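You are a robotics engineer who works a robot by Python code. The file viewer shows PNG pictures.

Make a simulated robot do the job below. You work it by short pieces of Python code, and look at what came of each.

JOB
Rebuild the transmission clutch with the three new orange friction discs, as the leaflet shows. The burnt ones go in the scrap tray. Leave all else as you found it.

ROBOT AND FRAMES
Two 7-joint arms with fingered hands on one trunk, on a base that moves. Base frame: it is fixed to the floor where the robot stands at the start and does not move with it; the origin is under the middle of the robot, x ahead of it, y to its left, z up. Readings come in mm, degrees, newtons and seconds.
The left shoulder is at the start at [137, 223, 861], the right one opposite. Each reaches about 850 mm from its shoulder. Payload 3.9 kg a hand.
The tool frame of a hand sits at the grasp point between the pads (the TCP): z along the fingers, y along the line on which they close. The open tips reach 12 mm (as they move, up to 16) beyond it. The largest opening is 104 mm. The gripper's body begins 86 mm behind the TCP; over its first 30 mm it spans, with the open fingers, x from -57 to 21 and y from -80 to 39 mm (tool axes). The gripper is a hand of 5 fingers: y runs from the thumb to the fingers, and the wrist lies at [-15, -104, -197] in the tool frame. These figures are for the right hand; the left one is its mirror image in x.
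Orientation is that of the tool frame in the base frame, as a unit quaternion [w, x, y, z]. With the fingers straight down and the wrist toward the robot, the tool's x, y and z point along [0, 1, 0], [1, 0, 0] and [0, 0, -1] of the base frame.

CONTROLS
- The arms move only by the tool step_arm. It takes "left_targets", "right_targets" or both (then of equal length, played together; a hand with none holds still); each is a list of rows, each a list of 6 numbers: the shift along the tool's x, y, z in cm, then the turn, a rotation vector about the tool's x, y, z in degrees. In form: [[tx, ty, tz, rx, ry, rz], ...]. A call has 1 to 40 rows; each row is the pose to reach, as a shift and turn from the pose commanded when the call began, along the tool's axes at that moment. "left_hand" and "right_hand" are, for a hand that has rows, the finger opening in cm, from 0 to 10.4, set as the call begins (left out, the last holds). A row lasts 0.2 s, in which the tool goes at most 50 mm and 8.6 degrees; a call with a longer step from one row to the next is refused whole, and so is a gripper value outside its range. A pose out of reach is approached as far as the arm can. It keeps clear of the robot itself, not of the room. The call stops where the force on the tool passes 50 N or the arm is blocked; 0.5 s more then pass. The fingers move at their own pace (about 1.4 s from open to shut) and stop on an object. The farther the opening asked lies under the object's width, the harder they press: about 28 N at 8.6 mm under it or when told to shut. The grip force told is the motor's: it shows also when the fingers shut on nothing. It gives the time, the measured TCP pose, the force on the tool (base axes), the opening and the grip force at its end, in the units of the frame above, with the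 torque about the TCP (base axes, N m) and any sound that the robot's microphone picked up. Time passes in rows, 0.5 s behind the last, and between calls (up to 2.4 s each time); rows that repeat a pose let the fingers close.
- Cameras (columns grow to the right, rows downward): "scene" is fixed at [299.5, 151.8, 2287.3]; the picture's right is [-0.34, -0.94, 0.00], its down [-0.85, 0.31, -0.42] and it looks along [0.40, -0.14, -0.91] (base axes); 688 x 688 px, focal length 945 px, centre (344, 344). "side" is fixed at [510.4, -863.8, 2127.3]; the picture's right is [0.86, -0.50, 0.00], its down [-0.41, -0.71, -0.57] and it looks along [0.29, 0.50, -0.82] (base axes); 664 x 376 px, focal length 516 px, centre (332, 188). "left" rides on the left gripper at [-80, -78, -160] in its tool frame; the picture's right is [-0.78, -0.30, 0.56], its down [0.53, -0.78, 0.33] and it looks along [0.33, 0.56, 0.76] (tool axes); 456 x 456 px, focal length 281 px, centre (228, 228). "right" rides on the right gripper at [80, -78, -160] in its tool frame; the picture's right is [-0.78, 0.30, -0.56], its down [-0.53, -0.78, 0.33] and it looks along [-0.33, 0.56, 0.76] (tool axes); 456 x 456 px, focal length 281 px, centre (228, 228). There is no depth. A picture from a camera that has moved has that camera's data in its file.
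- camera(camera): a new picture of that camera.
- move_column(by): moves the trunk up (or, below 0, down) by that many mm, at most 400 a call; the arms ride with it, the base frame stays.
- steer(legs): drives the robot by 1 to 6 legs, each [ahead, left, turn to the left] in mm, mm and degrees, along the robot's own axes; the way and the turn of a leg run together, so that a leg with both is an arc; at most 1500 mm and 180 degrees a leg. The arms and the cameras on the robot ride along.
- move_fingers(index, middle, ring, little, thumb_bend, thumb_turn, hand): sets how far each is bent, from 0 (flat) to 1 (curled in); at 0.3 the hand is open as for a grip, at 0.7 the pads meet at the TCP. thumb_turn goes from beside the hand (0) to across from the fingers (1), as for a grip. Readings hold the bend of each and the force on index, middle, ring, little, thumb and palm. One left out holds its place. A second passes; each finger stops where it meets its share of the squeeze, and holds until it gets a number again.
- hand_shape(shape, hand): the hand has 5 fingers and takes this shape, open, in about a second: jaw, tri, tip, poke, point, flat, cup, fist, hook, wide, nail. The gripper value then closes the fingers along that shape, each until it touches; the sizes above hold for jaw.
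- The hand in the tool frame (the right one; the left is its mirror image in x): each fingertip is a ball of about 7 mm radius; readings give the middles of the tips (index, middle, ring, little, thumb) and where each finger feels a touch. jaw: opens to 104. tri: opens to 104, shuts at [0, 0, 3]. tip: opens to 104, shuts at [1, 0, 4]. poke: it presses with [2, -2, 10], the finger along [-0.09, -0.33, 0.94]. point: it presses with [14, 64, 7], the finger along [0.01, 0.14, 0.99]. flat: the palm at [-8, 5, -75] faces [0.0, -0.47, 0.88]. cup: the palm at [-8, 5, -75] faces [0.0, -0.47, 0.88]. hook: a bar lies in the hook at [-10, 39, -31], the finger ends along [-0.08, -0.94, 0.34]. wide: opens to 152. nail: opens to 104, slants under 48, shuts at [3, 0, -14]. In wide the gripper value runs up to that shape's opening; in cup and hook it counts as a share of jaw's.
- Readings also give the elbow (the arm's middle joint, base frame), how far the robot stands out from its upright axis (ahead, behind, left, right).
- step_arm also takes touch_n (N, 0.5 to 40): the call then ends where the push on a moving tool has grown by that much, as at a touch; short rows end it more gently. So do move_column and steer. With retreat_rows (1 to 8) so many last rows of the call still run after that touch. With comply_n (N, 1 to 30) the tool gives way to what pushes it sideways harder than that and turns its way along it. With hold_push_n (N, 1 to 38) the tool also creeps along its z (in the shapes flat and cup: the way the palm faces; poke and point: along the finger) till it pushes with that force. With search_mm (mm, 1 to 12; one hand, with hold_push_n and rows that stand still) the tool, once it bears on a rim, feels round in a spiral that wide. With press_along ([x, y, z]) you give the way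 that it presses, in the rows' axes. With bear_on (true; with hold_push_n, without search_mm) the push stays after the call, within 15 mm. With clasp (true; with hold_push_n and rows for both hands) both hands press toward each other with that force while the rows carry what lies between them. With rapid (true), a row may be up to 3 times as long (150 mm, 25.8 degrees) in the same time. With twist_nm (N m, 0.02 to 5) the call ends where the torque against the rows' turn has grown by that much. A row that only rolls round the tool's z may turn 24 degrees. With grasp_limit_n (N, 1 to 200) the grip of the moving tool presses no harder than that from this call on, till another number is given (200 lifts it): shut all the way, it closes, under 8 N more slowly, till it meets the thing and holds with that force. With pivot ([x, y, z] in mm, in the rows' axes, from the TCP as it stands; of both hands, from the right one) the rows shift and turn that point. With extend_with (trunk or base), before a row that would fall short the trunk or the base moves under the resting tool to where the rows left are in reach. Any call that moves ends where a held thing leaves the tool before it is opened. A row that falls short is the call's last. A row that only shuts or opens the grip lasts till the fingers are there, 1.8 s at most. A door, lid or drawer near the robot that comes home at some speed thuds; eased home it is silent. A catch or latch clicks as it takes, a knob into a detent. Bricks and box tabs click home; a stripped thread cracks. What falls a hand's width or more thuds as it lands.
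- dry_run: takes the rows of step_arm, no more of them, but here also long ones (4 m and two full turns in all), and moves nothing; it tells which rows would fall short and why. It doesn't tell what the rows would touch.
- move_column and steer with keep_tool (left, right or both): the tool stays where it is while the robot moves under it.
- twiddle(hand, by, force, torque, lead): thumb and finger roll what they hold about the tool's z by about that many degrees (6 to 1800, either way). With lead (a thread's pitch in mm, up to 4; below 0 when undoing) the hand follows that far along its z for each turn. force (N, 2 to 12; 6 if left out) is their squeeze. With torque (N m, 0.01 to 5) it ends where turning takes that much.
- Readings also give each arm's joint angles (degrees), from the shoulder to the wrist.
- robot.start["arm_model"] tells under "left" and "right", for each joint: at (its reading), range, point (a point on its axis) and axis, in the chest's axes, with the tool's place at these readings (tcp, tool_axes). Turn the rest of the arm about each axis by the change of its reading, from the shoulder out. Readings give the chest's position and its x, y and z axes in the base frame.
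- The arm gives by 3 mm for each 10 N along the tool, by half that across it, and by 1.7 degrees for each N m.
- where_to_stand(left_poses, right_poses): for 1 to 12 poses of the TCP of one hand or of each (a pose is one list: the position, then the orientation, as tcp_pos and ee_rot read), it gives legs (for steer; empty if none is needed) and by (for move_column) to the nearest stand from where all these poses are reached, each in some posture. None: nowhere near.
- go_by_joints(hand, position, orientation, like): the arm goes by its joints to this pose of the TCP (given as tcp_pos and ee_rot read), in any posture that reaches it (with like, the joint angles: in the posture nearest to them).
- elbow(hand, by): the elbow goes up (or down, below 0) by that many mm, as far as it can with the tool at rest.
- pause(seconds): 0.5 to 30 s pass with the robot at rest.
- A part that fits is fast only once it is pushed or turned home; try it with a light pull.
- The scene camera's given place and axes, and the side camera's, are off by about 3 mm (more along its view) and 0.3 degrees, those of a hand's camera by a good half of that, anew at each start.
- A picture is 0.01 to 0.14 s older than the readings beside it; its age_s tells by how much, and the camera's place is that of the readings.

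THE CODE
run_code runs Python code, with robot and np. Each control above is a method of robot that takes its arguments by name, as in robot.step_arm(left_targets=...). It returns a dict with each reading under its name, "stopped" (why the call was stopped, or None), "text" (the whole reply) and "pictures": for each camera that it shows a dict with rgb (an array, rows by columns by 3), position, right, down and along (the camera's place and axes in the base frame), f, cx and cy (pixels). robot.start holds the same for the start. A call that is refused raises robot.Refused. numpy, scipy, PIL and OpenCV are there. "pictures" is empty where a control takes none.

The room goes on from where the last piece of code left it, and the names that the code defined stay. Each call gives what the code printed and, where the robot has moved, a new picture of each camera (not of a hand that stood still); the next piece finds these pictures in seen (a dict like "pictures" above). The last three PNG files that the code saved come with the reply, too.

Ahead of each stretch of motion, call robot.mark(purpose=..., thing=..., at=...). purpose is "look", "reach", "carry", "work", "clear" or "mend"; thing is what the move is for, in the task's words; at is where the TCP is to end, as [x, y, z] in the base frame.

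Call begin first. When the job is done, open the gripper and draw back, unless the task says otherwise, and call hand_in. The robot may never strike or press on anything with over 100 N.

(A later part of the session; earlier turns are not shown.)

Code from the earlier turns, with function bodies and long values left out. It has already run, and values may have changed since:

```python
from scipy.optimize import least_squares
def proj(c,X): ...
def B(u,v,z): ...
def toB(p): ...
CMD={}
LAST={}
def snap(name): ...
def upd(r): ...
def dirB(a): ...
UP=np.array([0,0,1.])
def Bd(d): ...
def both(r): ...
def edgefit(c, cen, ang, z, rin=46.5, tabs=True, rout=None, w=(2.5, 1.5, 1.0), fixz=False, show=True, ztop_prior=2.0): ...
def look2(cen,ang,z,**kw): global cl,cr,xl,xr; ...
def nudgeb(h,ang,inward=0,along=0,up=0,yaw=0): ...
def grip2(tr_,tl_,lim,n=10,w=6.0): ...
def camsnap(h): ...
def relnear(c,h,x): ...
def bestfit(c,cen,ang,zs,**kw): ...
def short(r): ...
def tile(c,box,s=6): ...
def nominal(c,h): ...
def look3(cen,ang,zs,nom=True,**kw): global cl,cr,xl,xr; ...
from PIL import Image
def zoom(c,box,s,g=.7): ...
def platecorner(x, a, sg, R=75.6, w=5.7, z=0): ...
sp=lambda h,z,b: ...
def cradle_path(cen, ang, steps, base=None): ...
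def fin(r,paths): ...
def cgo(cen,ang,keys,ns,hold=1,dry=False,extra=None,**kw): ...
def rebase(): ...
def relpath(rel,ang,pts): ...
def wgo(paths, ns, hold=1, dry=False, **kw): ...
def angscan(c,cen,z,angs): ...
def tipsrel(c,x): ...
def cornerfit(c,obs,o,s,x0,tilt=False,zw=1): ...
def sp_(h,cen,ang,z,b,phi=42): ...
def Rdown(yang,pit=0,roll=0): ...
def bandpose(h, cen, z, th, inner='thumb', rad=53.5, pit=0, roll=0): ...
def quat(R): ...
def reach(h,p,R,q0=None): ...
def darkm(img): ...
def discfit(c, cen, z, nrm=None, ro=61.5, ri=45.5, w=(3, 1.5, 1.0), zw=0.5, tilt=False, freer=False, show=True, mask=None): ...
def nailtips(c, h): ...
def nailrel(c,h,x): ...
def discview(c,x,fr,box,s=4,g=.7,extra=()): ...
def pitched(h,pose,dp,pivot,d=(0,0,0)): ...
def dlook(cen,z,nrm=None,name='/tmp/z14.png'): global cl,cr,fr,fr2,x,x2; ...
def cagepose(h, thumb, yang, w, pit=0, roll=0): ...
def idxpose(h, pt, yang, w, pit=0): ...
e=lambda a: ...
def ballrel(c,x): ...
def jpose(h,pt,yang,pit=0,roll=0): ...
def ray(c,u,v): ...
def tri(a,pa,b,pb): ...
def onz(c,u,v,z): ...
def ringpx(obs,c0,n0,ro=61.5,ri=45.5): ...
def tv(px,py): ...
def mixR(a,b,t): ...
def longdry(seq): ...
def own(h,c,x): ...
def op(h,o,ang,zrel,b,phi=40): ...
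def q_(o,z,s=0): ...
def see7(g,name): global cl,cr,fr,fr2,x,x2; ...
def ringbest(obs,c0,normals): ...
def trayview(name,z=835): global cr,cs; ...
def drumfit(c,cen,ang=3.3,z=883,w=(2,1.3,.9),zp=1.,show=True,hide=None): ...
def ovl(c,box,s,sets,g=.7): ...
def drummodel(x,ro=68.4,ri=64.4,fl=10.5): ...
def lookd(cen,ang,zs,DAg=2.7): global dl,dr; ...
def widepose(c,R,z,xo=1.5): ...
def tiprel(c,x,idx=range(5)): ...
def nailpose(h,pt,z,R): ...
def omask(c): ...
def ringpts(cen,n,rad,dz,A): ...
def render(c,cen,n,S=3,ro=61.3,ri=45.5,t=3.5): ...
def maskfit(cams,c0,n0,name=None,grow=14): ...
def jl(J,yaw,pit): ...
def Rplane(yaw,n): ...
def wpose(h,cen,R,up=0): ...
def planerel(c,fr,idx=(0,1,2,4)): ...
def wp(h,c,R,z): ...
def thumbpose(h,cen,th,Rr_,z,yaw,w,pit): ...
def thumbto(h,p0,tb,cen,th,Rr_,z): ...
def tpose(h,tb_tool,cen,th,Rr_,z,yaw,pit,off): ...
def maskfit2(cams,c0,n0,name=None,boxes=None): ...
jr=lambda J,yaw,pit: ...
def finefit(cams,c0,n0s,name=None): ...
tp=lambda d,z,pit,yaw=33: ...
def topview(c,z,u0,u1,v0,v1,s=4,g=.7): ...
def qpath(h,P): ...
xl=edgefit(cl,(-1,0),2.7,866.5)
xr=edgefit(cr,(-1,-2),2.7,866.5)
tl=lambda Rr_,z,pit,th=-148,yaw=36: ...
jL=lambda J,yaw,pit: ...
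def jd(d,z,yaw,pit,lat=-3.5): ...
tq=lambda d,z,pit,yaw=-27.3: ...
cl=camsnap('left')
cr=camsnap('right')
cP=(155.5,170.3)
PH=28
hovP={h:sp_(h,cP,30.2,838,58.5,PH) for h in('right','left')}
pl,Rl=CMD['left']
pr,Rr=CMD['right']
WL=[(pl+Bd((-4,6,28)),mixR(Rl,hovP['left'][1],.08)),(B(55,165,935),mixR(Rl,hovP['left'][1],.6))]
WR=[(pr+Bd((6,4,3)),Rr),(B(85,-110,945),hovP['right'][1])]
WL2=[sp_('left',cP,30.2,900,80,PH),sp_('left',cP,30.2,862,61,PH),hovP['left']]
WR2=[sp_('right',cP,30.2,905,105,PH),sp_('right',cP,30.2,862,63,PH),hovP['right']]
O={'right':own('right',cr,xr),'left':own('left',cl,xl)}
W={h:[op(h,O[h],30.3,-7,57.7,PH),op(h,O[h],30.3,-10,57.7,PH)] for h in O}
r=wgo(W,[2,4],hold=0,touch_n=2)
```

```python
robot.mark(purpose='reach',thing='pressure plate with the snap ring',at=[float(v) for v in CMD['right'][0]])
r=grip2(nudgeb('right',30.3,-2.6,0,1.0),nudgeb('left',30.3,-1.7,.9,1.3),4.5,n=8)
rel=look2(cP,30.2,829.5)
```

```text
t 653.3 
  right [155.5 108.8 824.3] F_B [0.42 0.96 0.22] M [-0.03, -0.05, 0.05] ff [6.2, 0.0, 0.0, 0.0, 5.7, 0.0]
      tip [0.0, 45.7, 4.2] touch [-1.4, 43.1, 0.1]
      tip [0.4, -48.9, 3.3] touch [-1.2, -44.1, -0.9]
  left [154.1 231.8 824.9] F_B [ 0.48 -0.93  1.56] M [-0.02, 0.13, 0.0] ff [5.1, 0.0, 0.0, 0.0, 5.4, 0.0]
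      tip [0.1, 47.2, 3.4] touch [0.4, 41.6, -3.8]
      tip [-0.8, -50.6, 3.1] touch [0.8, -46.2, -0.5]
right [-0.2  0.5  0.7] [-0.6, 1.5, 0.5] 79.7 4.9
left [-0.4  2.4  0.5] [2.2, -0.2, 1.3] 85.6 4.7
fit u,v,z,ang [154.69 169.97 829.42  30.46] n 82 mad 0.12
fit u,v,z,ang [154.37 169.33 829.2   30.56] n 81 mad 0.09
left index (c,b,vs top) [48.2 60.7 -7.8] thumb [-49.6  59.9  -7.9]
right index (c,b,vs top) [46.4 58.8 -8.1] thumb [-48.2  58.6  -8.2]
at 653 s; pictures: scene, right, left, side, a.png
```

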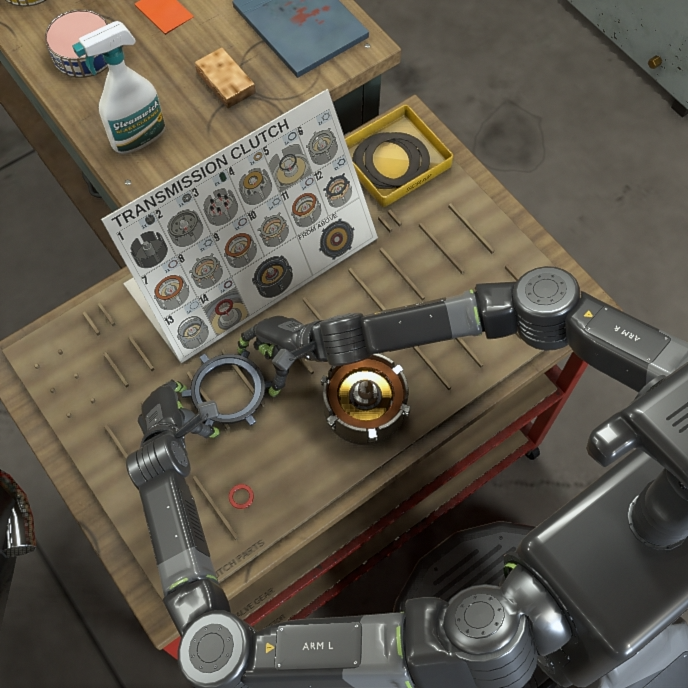

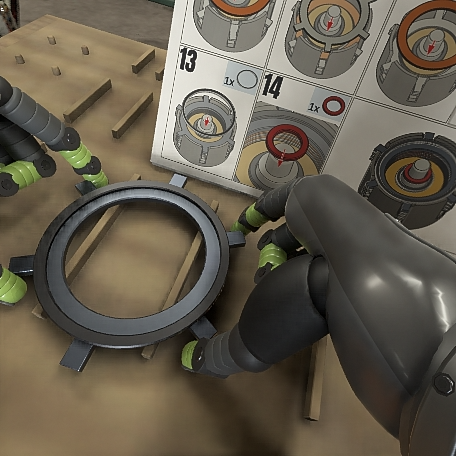

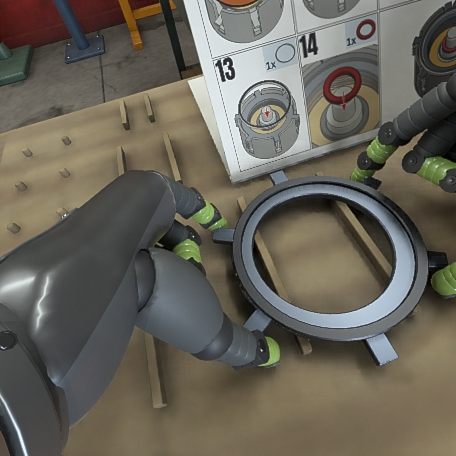

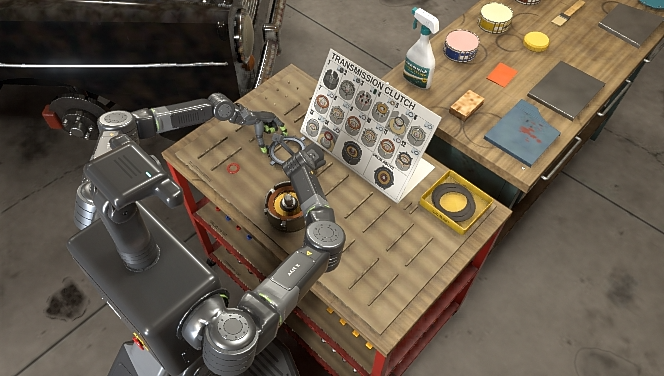

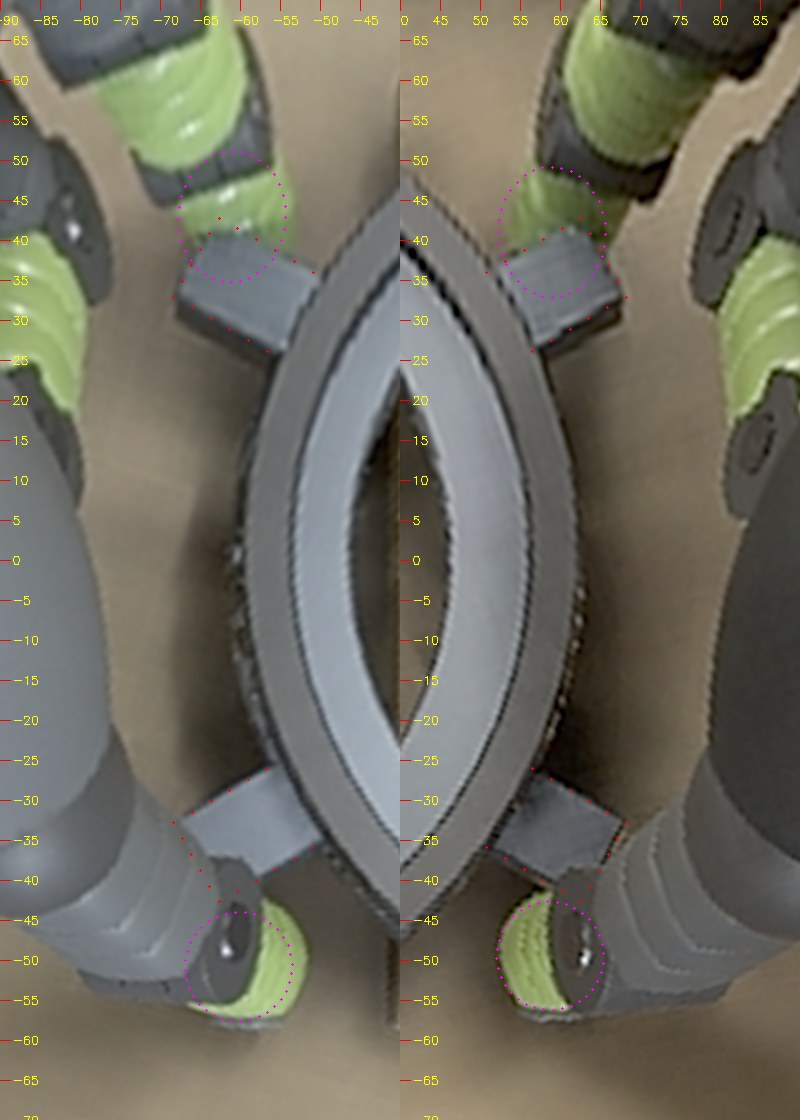

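```python
keys=[(0,0,4,0,.3,0),(-3,-2,22,0,.5,0)]
robot.mark(purpose='carry',thing='pressure plate with the snap ring',at=[float(v) for v in CMD['right'][0]+22*UP])
r=cgo((154.6,169.7),30.5,keys,[3,4],hold=1)
rel=look2((151.6,167.7),30.5,851)
```

```text
t655.1 
  r z844.5 F[-1.1  2.  -1.5] | I 5.7 [0.0, 45.7, 4.2] [-0.4, 41.5, 1.1] | T 5.7 [1.4, -48.9, 2.6] [0.0, -44.1, -2.0]
  l z845.9 F[ 0.1 -1.9 -1.7] | I 4.5 [0.8, 45.9, 4.5] [0.2, 41.9, -3.2] | T 4.0 [-0.8, -50.6, 3.1] [-0.8, -43.3, -4.0]
right [ 0.6  1.2 -0.4] 80.5 4.7 [5.7, 0.0, 0.0, 0.0, 5.7, 0.0] [76.5, -4.2, -92.0, 57.1, 44.4, -44.1, 88.0]
left [-0.5  2.2 -0.4] 85.7 4.4 [4.5, 0.0, 0.1, 0.1, 4.0, 0.0] [64.7, 56.3, -73.0, 75.7, 93.0, -35.7, 18.4]
fit u,v,z,ang [151.46 168.36 850.4   31.01] n 82 mad 0.13
fit u,v,z,ang [150.4  166.43 848.86  30.86] n 60 mad 0.24
left index (c,b,vs top) [47.9 59.8 -9. ] thumb [-48.7  59.9  -7.9]
right index (c,b,vs top) [45.8 60.  -8.5] thumb [-48.8  58.7  -7.3]
at 655 s; pictures: scene, right, left, side, a.png
```

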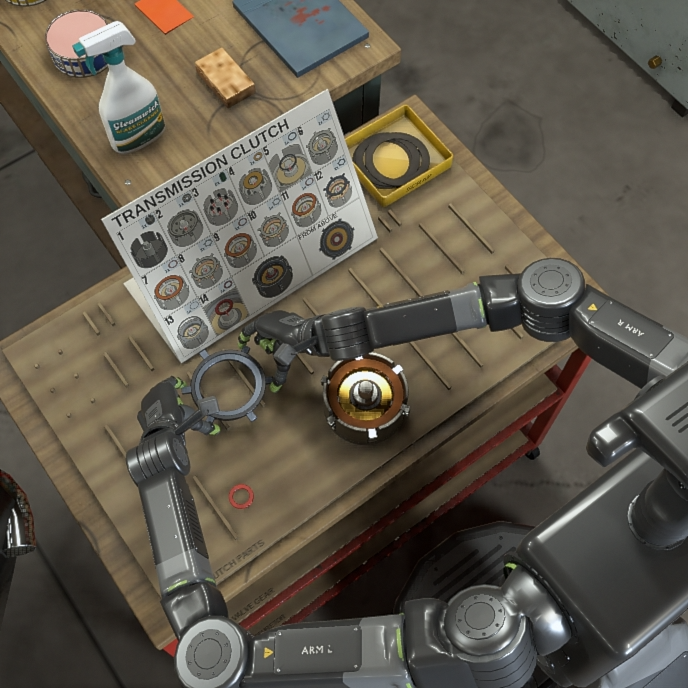

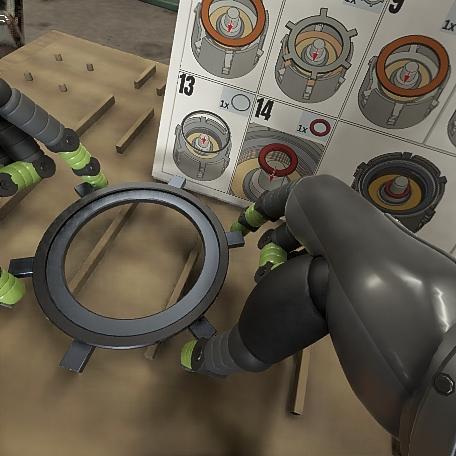

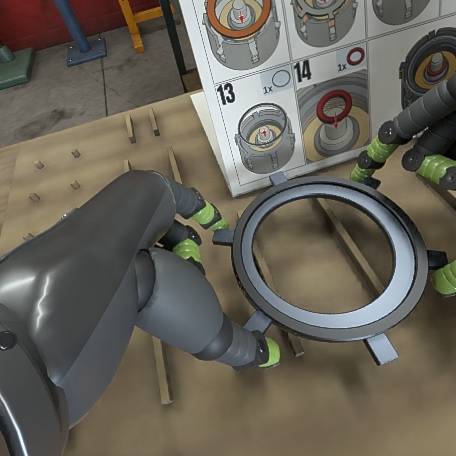

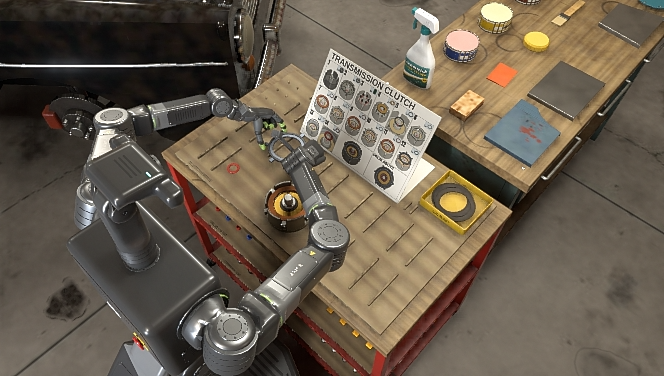

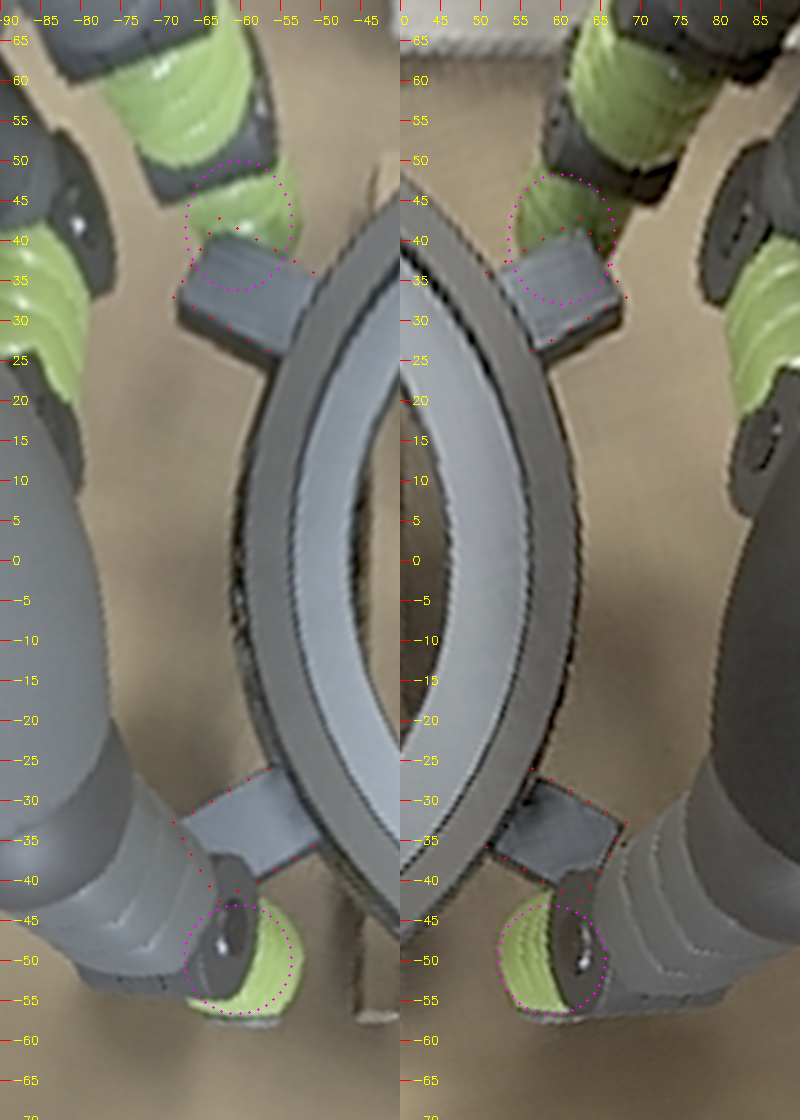

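```python
yw=-28.3;cenP=(151,167.4)
keys=[(-6,-6,42,.06*yw,0,0),(-48,-53,73,.36*yw,.1,0),(-137,-151,73,.92*yw,.4,0),(-152.3,-167.6,56,yw,.5,0)]
P=cgo(cenP,30.9,keys,[6,8,12,6],dry=True)
print(qpath('right',P['right'])[[5,13,25,31]].round())
robot.mark(purpose='carry',thing='pressure plate with the snap ring',at=list(P['right'][-1][0]))
r=cgo(cenP,30.9,keys,[6,8,12,6],hold=1)
rel=look2((-1,-1),2.7,905.5)
dl=drumfit(cl,(-.5,-1),2.7,883,hide=xl);dr=drumfit(cr,(-.5,-2.5),2.7,883,hide=xr)
print('drum minus plate L',(dl-xl).round(1),'R',(dr-xr).round(1))
```

```text
32 every row is in reach
left fingertips at the last pose, as now bent (base frame): [[879.0, -31.0, 897.0], [838.0, 13.0, 946.0], [838.0, 32.0, 944.0], [841.0, 44.0, 943.0], [785.0, -13.0, 897.0]]
right fingertips at the last pose, as now bent (base frame): [[857.0, -150.0, 899.0], [801.0, -175.0, 948.0], [796.0, -192.0, 946.0], [792.0, -203.0, 946.0], [764.0, -131.0, 900.0]]
[[ 80.  -1. -90.  65.  45. -50.  92.   0.]
 [ 82.   8. -90.  89.  38. -67. 109.   0.]
 [ 79.  20. -91. 121.  30. -95. 134.   0.]
 [ 76.  21. -93. 124.  27. -98. 138.   0.]]
t656.6 stopped in row 6 (left hand): the held thing left the tool; the commanded pose is now the measured one
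  r z873.8 F[ 0.1 -0.1 -1.7] | I 5.9 [-1.3, 46.9, 3.5] [-0.6, 41.7, -0.1] | T 5.7 [1.4, -48.9, 2.6] [-0.2, -44.1, -1.0]
  l z874.7 F[ 0.8 -0.   1.1] | I 0.0 [0.3, 38.0, 3.5] None | T 0.1 [0.1, -41.9, 3.3] None
right [177.8 159.3 -27.1] 80.3 4.1 [5.9, 0.0, 0.0, 0.1, 5.7, 0.0] [79.6, -2.5, -91.5, 62.2, 45.3, -48.4, 90.4]
left [121.1 173.6 -27.3] 64.1 2.1 [0.0, 0.0, 0.0, 0.0, 0.1, 0.1] [67.0, 57.9, -72.0, 78.8, 91.9, -38.9, 21.0]
fit u,v,z,ang [-1.000e+00 -4.000e-01  9.055e+02  2.700e+00] n 0 mad 0.0
fit u,v,z,ang [ -1.   -1.7 905.5   2.7] n 0 mad 0.0
left index (c,b,vs top) [ 65.3 286.6 -32.4] thumb [ -5.6 249.9 -33.2]
right index (c,b,vs top) [ 127.9 -182.   -33.7] thumb [  41.4 -140.8  -32.8]
drum [-5.00e-01 -1.00e+00  8.83e+02  2.70e+00] n 0 mad 0.0
drum [-5.00e-01 -2.50e+00  8.83e+02  2.70e+00] n 0 mad 0.0
drum minus plate L [  0.5  -0.6 -22.5   0. ] R [  0.5  -0.8 -22.5   0. ]
at 657 s; pictures: scene, right, left, side, a.png
```

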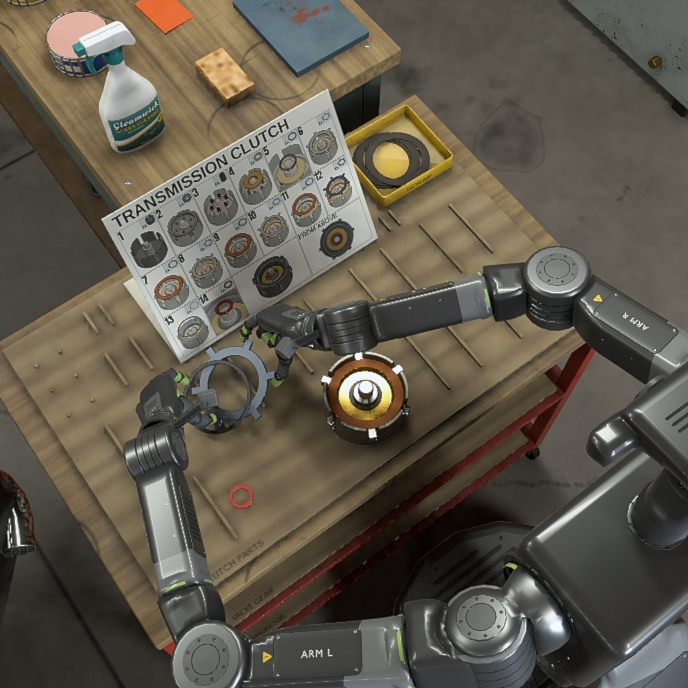

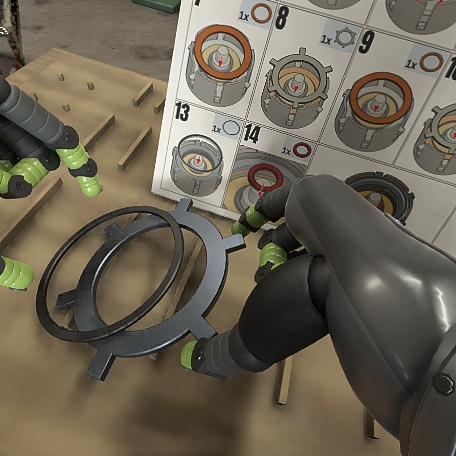

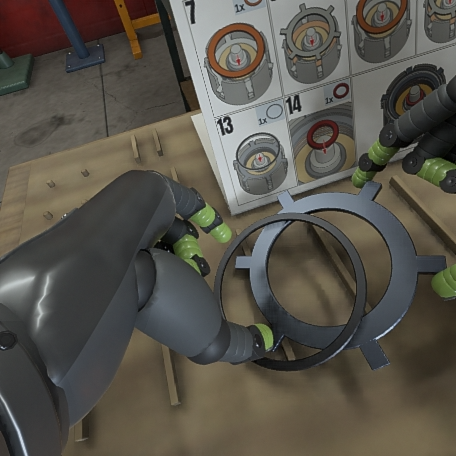

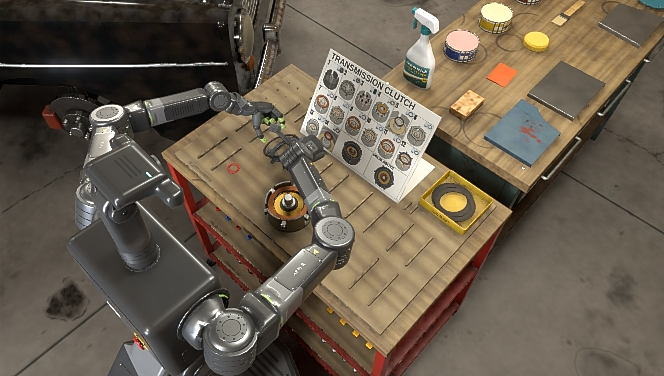

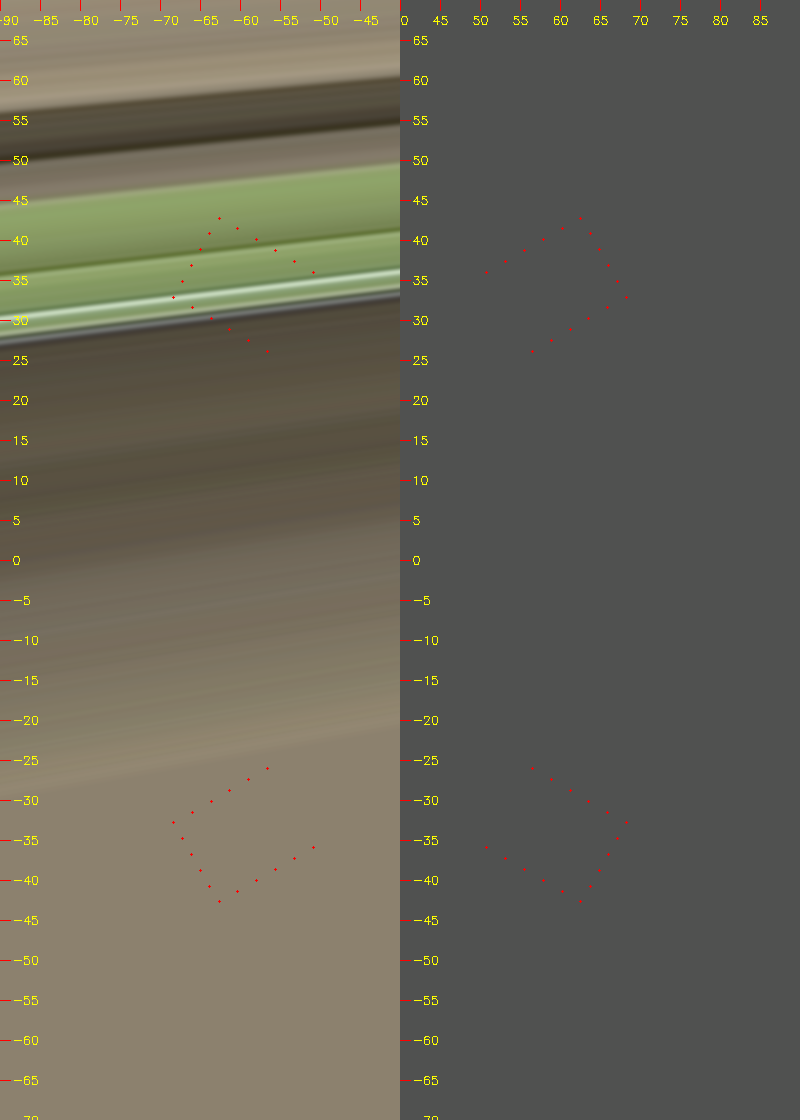

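```python
cl=camsnap('left');cr=camsnap('right');cs=snap('scene');cd=snap('side')
Image.fromarray(np.hstack([zoom(cl,(176,130,456,410),3),zoom(cr,(0,130,280,410),3)])).save('k80.png')
print(toB(cr['tips'][0]).round(1),toB(cr['tips'][4]).round(1),toB(cl['tips'][0]).round(1),toB(cl['tips'][4]).round(1))
print(LAST['r']['text'][-600:])
```

```text
[196.2 101.4 871.8] [100.4 104.5 872.7] [188.5 224.3 873.1] [108.6 224.3 872.3]
1.0]]
right_joint angles: [79.6, -2.5, -91.5, 62.2, 45.3, -48.4, 90.4]
right_elbow: [801.2, -366.4, 1083.9]
left joints allow a turn about the tool's z of: [70.0, -120.0]
right joints allow a turn about the tool's z of: [50.0, -30.0]
trunk travel left (down, up): [-276.0, 116.0]
robot x, y, heading: [421.3, -285.3, 16.8]
stands out: [652.0, 380.0, 562.0, 277.0]
chest position: [406.9, -285.1, 1160.1]
chest axes: [[0.9563, 0.2878, -0.0522], [-0.2883, 0.9575, -0.0024], [0.0493, 0.0173, 0.9986]]
stopped in row 6 (left hand): the held thing left the tool; the commanded pose is now the measured one
at 657 s; pictures: k80.png
```

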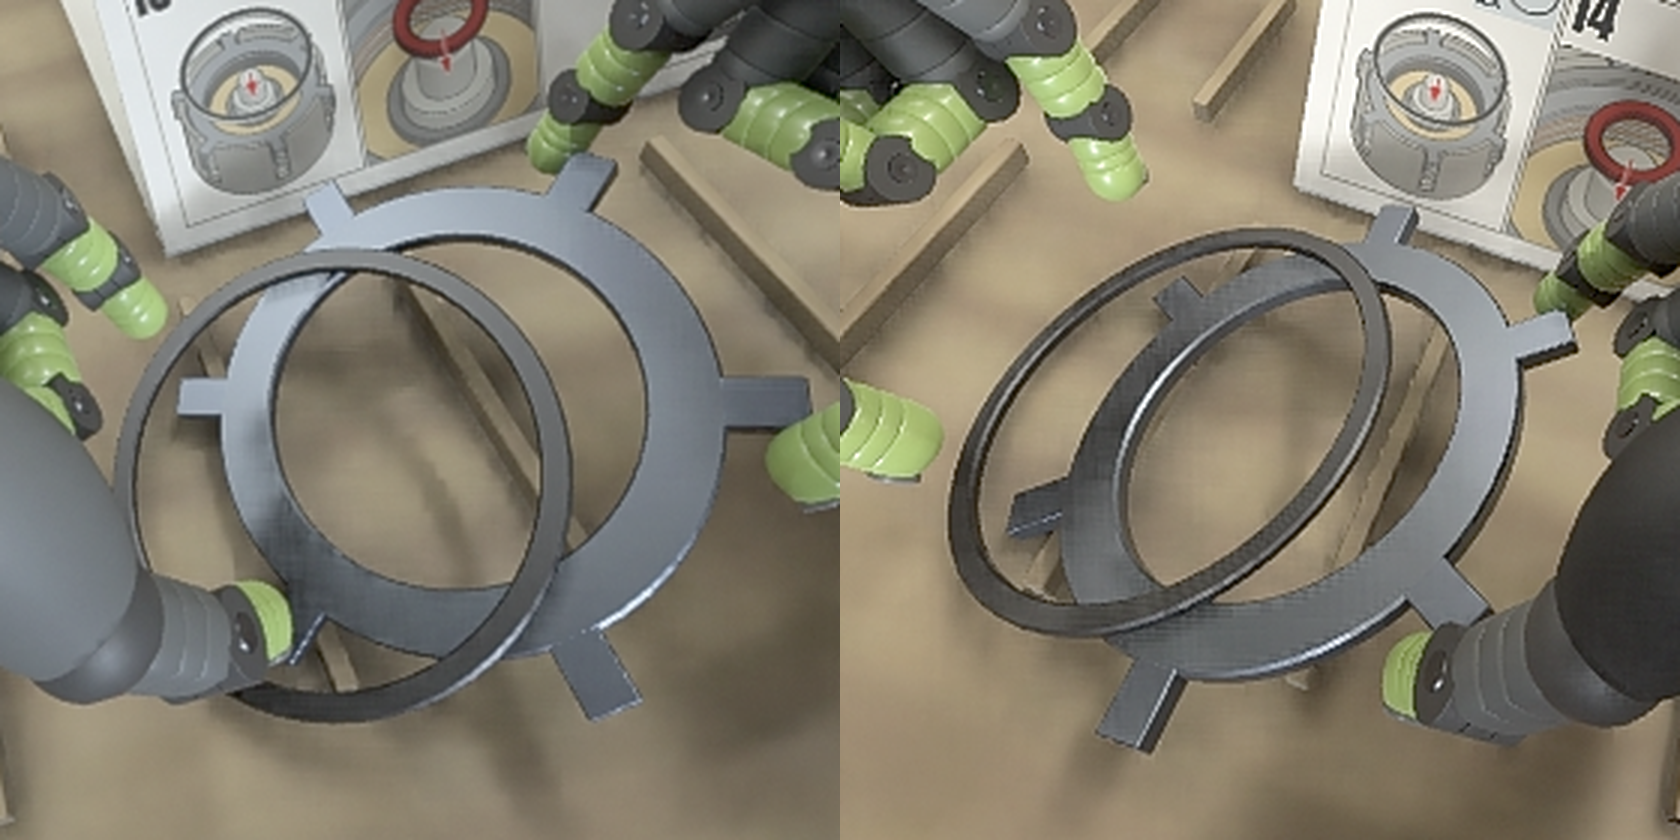

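```python
r=upd(robot.pause(seconds=.5));both(r)
cl=camsnap('left');cr=camsnap('right');cs=snap('scene');cd=snap('side')
Image.fromarray(np.hstack([zoom(cl,(176,130,456,410),3),zoom(cr,(0,130,280,410),3)])).save('k81.png')
print([l for l in r['text'].split('\n') if 'heard' in l])
```

```text
t 657.1 
  right [147.2 103.2 873.9] F_B [ 0.2   0.16 -1.92] M [0.01, 0.04, -0.01] ff [5.8, 0.0, 0.0, 0.0, 5.8, 0.0]
      tip [-1.3, 46.9, 3.5] touch [-0.5, 42.1, 0.6]
      tip [1.4, -48.9, 2.6] touch [-0.9, -43.8, -1.1]
  left [148.8 227.2 874.5] F_B [0.47 0.04 0.19] M [0.02, -0.02, 0.01] ff [0.0, 0.1, 0.0, 0.0, 0.1, 0.0]
      tip [-0.2, 35.0, 4.0] touch None
      tip [-0.5, -37.6, 2.9] touch None
[]
at 657 s; pictures: scene, left, side, k81.png
```

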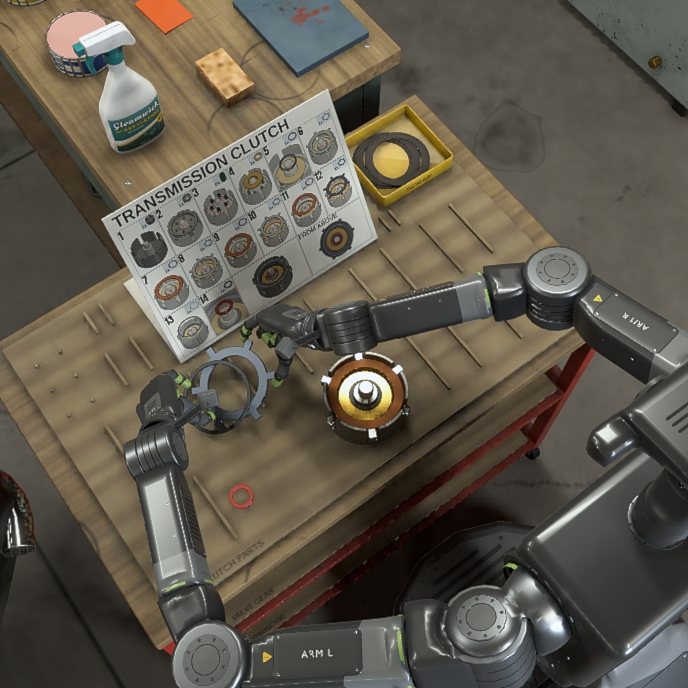

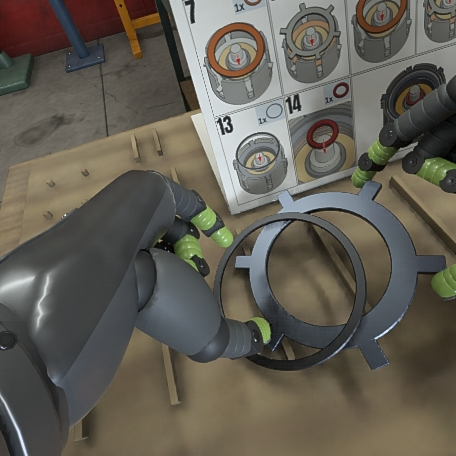

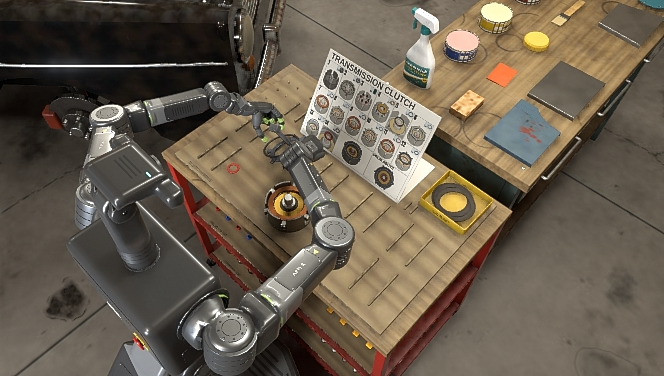

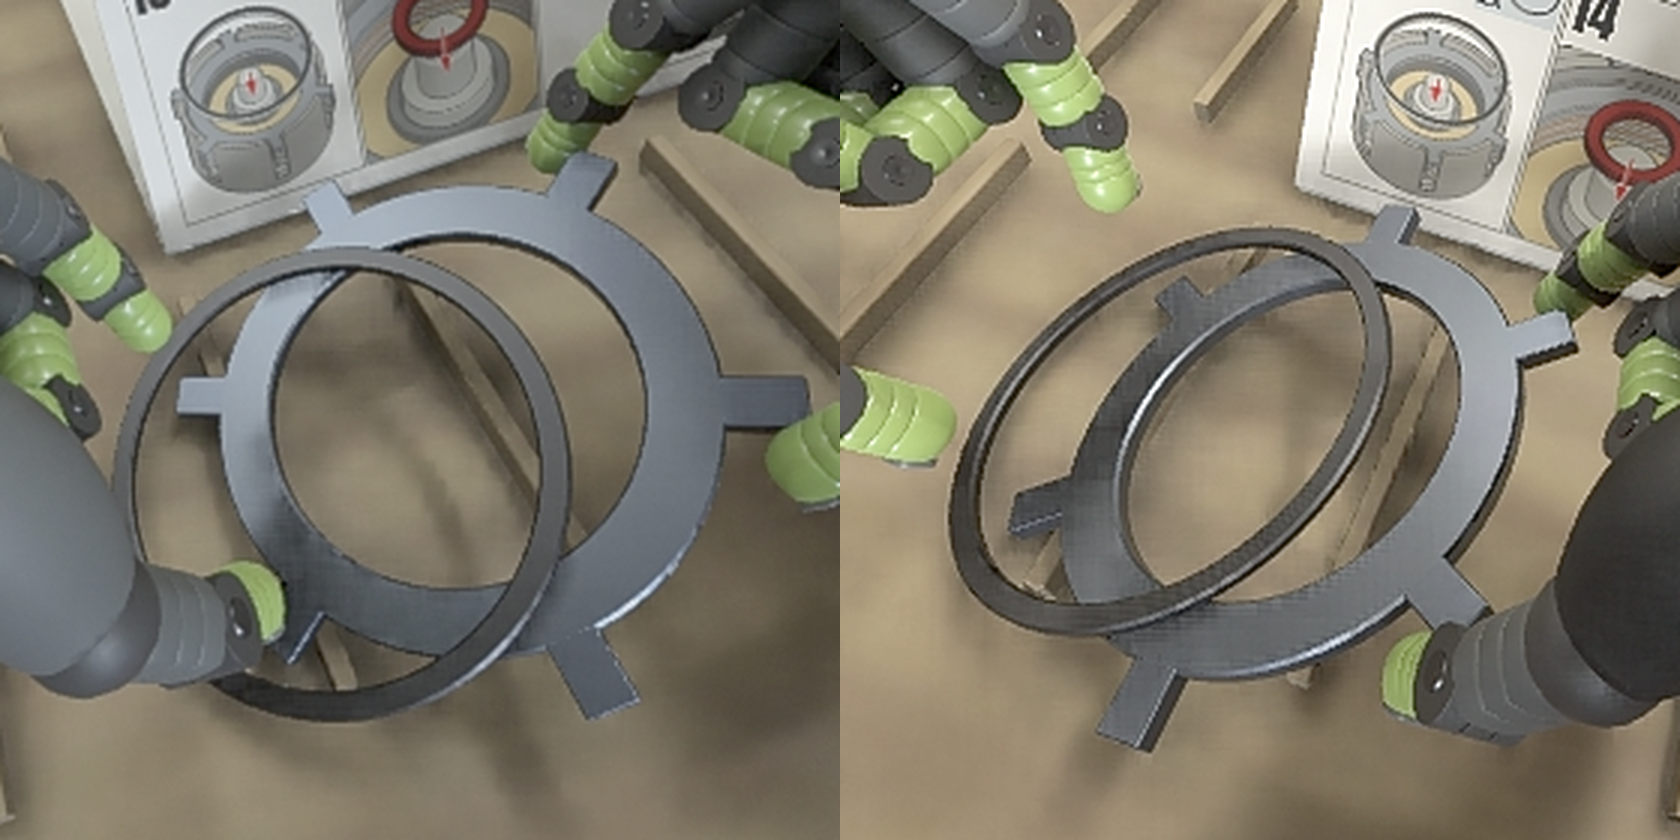

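```python
def circfit(obs,c0,n0,show=True):
    # obs: (camera, pixel list, radius); circles in one plane
    n0=np.array(n0,float)/np.linalg.norm(n0);a1=np.cross(n0,dirB(0));a1/=np.linalg.norm(a1);a2=np.cross(n0,a1)
    def un(x): n=n0+x[3]/60*a1+x[4]/60*a2;return c0+x[:3],n/np.linalg.norm(n)
    A=np.radians(np.arange(0,360,.5))
    def f(x):
        cen,n=un(x);out=[]
        for c,px,rr in obs:
            q=proj(c,ringpts(cen,n,rr,0,A));out+=[np.min(np.linalg.norm(q-p,axis=1)) for p in px]
        return np.array(out)
    s=least_squares(f,np.zeros(5),diff_step=None,x_scale=1,method='trf');cen,n=un(s.x)
    rb=np.array([toB(p) for p in ringpts(cen,n,61.5,0,A)]);nb=np.array([n@dirB(0),n@dirB(90),n[2]])
    print('centre',toB(cen).round(1),'tilt %.1f dir %.1f'%(np.degrees(np.arccos(nb[2])),np.degrees(np.arctan2(nb[1],nb[0]))),'low',rb[rb[:,2].argmin()].round(1),'high',rb[rb[:,2].argmax()].round(1),'rms',np.sqrt(np.mean(s.fun**2)).round(2));return cen,n
Lp=lambda P:np.array(P)/3+[176,130]-.5;Rp=lambda P:(np.array(P)-[840,0])/3+[0,130]-.5
ringL=Lp([(340,257),(430,280),(500,345),(552,440),(560,510),(540,595),(490,660),(420,700),(330,707),(250,688),(126,500),(130,420),(160,355),(210,302),(270,270)])
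ringR=Rp([(1275,237),(1340,255),(1378,320),(1370,400),(1320,480),(1250,550),(1170,597),(1080,617),(1000,595),(964,530),(980,440),(1040,355),(1120,290),(1200,250)])
cRg,nRg=circfit([(cl,ringL,58.5),(cr,ringR,58.5)],B(148,190,855),UP)
PiL=Lp([(470,233),(560,258),(625,325),(647,410),(625,495),(480,590),(400,585),(320,545),(272,450),(280,360),(320,290)])
PiR=Rp([(1380,283),(1440,315),(1463,380),(1445,470),(1390,540),(1310,590),(1240,603),(1150,573),(1115,490),(1135,410),(1190,345),(1260,300)])
cPl,nPl=circfit([(cl,PiL,46.5),(cr,PiR,46.5)],B(148,160,855),UP+.45*dirB(90))
print(np.degrees(np.arccos(nRg@nPl)))
```

```text
centre [148.4 192.2 839.7] tilt 24.5 dir 92.9 low [145.7 248.1 814.2] high [151.  136.3 865.1] rms 2.02
centre [149.3 157.9 850.4] tilt 22.1 dir 93.1 low [146.4 214.8 827.3] high [152.2 101.  873.6] rms 0.99
2.3502092289012535
at 657 s; pictures: none, as the robot has not moved
```

```python
TIPS={'right':(np.array([-0.5,38.7,4.]),np.array([0.3,-38.7,3.2])),'left':(np.array([0.3,38.7,4.]),np.array([-0.5,-38.7,3.2]))}
pr,Rr=CMD['right'];pl,Rl=CMD['left'];print(toB(pr))
wl=sp_('left',(150,166),29.5,868,88,38)
WR=[(pr+Bd((0,-1,-22)),Rr),(pr+Bd((0.5,1,-42)),Rr),(pr+Bd((.5,2.5,-49.5)),Rr)]
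WL=[(pl+(wl[0]-pl)*.6+6*UP,mixR(Rl,wl[1],.6)),wl,wl]
robot.mark(purpose='mend',thing='pressure plate',at=WR[-1][0].tolist())
r=wgo({'right':WR,'left':WL},[4,4,3],hold=1,left_hand=6.3)
cl=camsnap('left');cr=camsnap('right')
Image.fromarray(np.hstack([zoom(cl,(176,130,456,410),3),zoom(cr,(0,130,280,410),3)])).save('k82.png')
```

```text
[148.14971266 103.30687374 874.38036976]
t660.0 
  r z830.4 F[-2.  -3.3  8.6] | I 3.4 [0.1, 36.5, 5.5] [-1.8, 34.8, 8.2] | T 6.5 [-0.1, -41.4, 3.2] [-1.0, -37.9, 8.4]
  l z871.2 F[ 0.2  0.2 -0.7] | I 0.0 [-0.1, 37.7, 4.1] None | T 0.0 [0.5, -39.2, 3.4] None
right [0.7 0.2 6.3] 68.3 4.4 [3.4, 0.1, 0.0, 0.1, 6.5, 0.0] [74.8, -4.7, -92.2, 56.3, 42.0, -43.8, 89.6]
left [0.  0.5 1.3] 61.4 0.1 [0.0, 0.0, 0.1, 0.1, 0.0, 0.1] [60.3, 56.7, -62.7, 67.4, 112.1, -42.7, 0.1]
at 660 s; pictures: scene, right, left, side, k82.png
```

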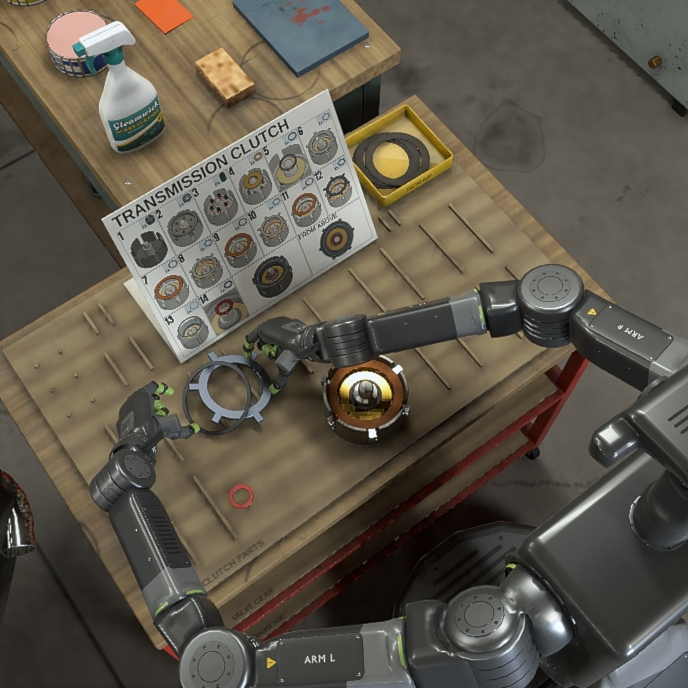

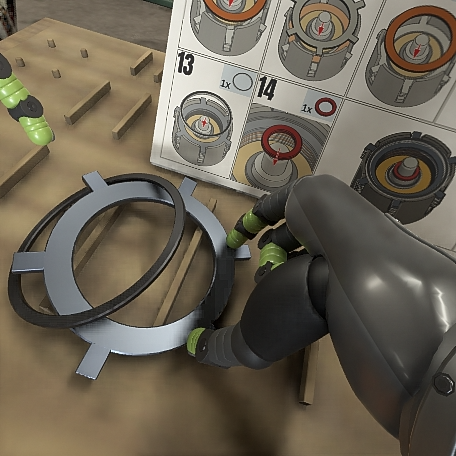

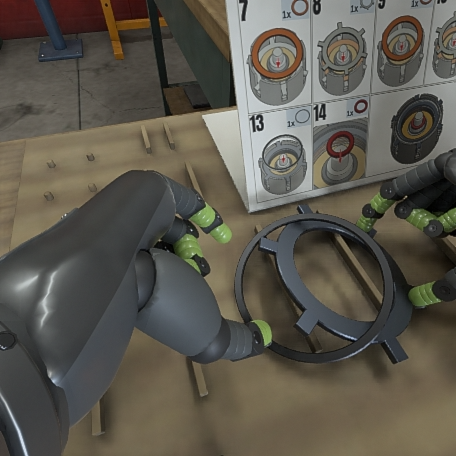

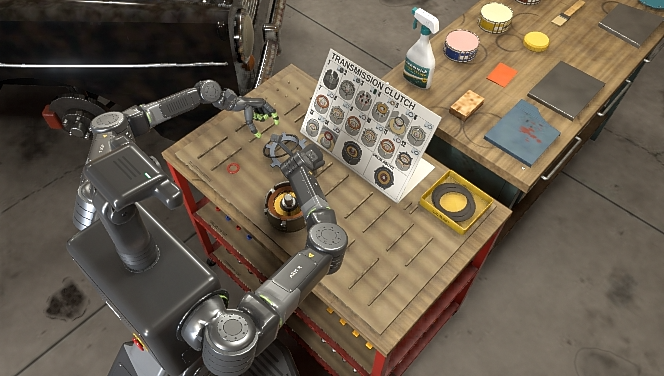

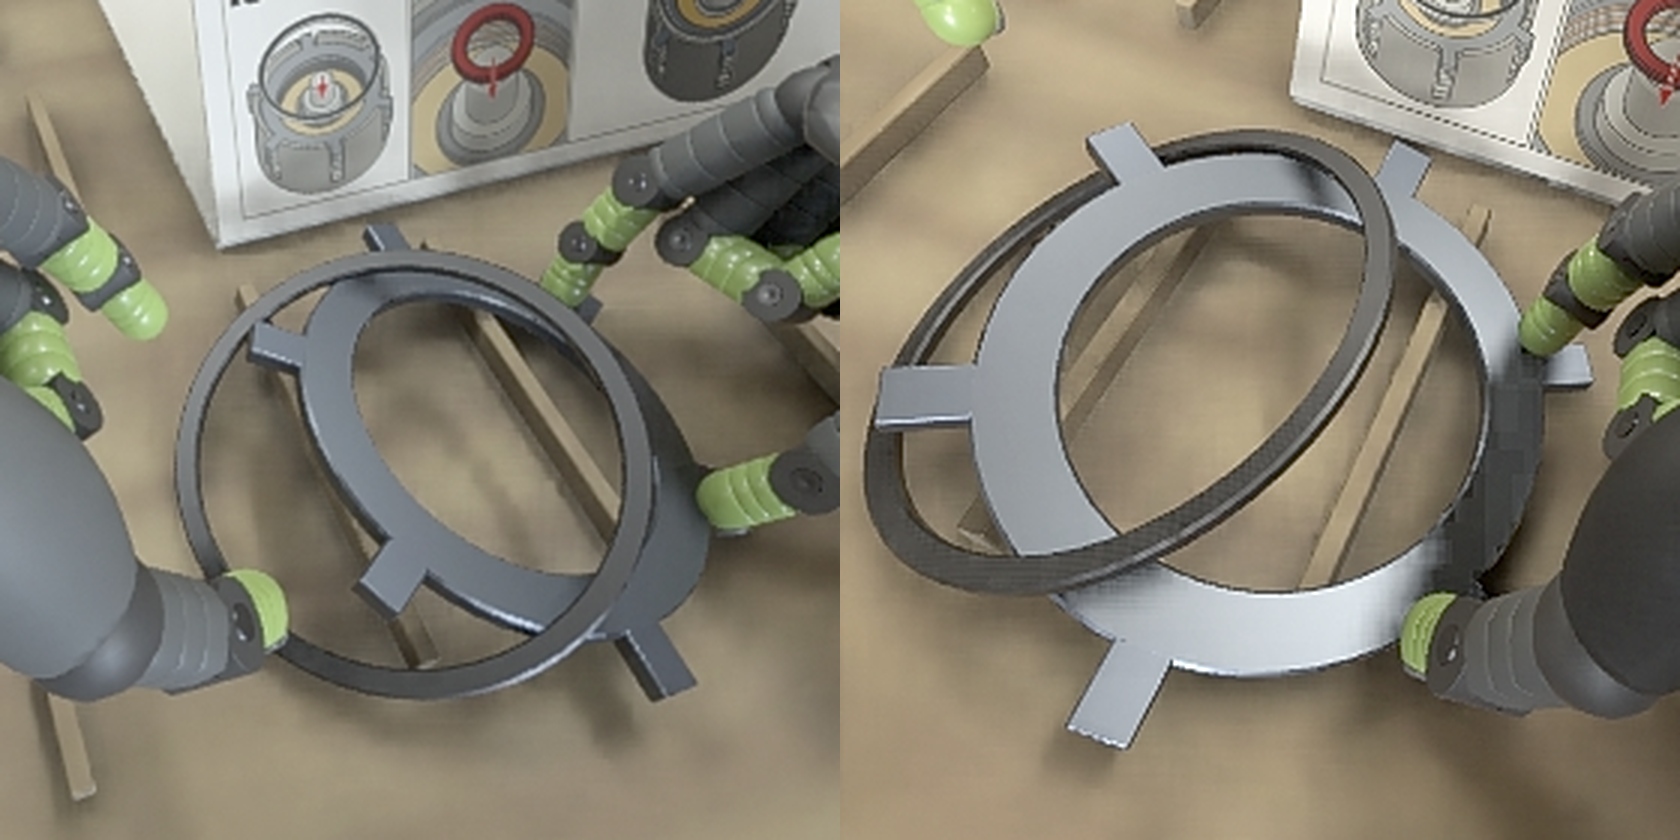

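```python
pr,Rr=CMD['right']
WR=[(pr+Bd((0,0,12)),Rr),(pr+Bd((0,0,24)),Rr),(pr+Bd((0,10,42)),Rr)]
robot.mark(purpose='mend',thing='pressure plate',at=WR[-1][0].tolist())
r=wgo({'right':WR},[3,3,3],hold=1,right_hand=7.4)
cl=camsnap('left');cr=camsnap('right')
Image.fromarray(np.hstack([zoom(cl,(176,130,456,410),3),zoom(cr,(0,130,280,410),3)])).save('k83.png')
xl=edgefit(cl,(149,163),30,829.5,w=(5,3,1.5,1));xr=edgefit(cr,(149,162),30,829.5,w=(5,3,1.5,1))
```

```text
t 662.2 [148.7 115.9 868. ] F None M [0.0, 0.04, -0.01] w 76.0 g 0.0 
      0 0.0 tip [0.0, 43.8, 4.1] touch None
      1 0.1 tip [-8.8, -4.0, -46.7] touch None
      4 0.1 tip [0.2, -44.9, 2.5] touch None
[0.1 0.1 1.2] [0.4, -1.0, -0.4] [78.5, -5.0, -91.2, 58.8, 44.7, -47.7, 89.6]
fit u,v,z,ang [146.98 159.87 829.05  29.8 ] n 91 mad 0.09
fit u,v,z,ang [147.87 158.23 829.12  29.78] n 82 mad 0.2
at 662 s; pictures: scene, right, side, k83.png
```

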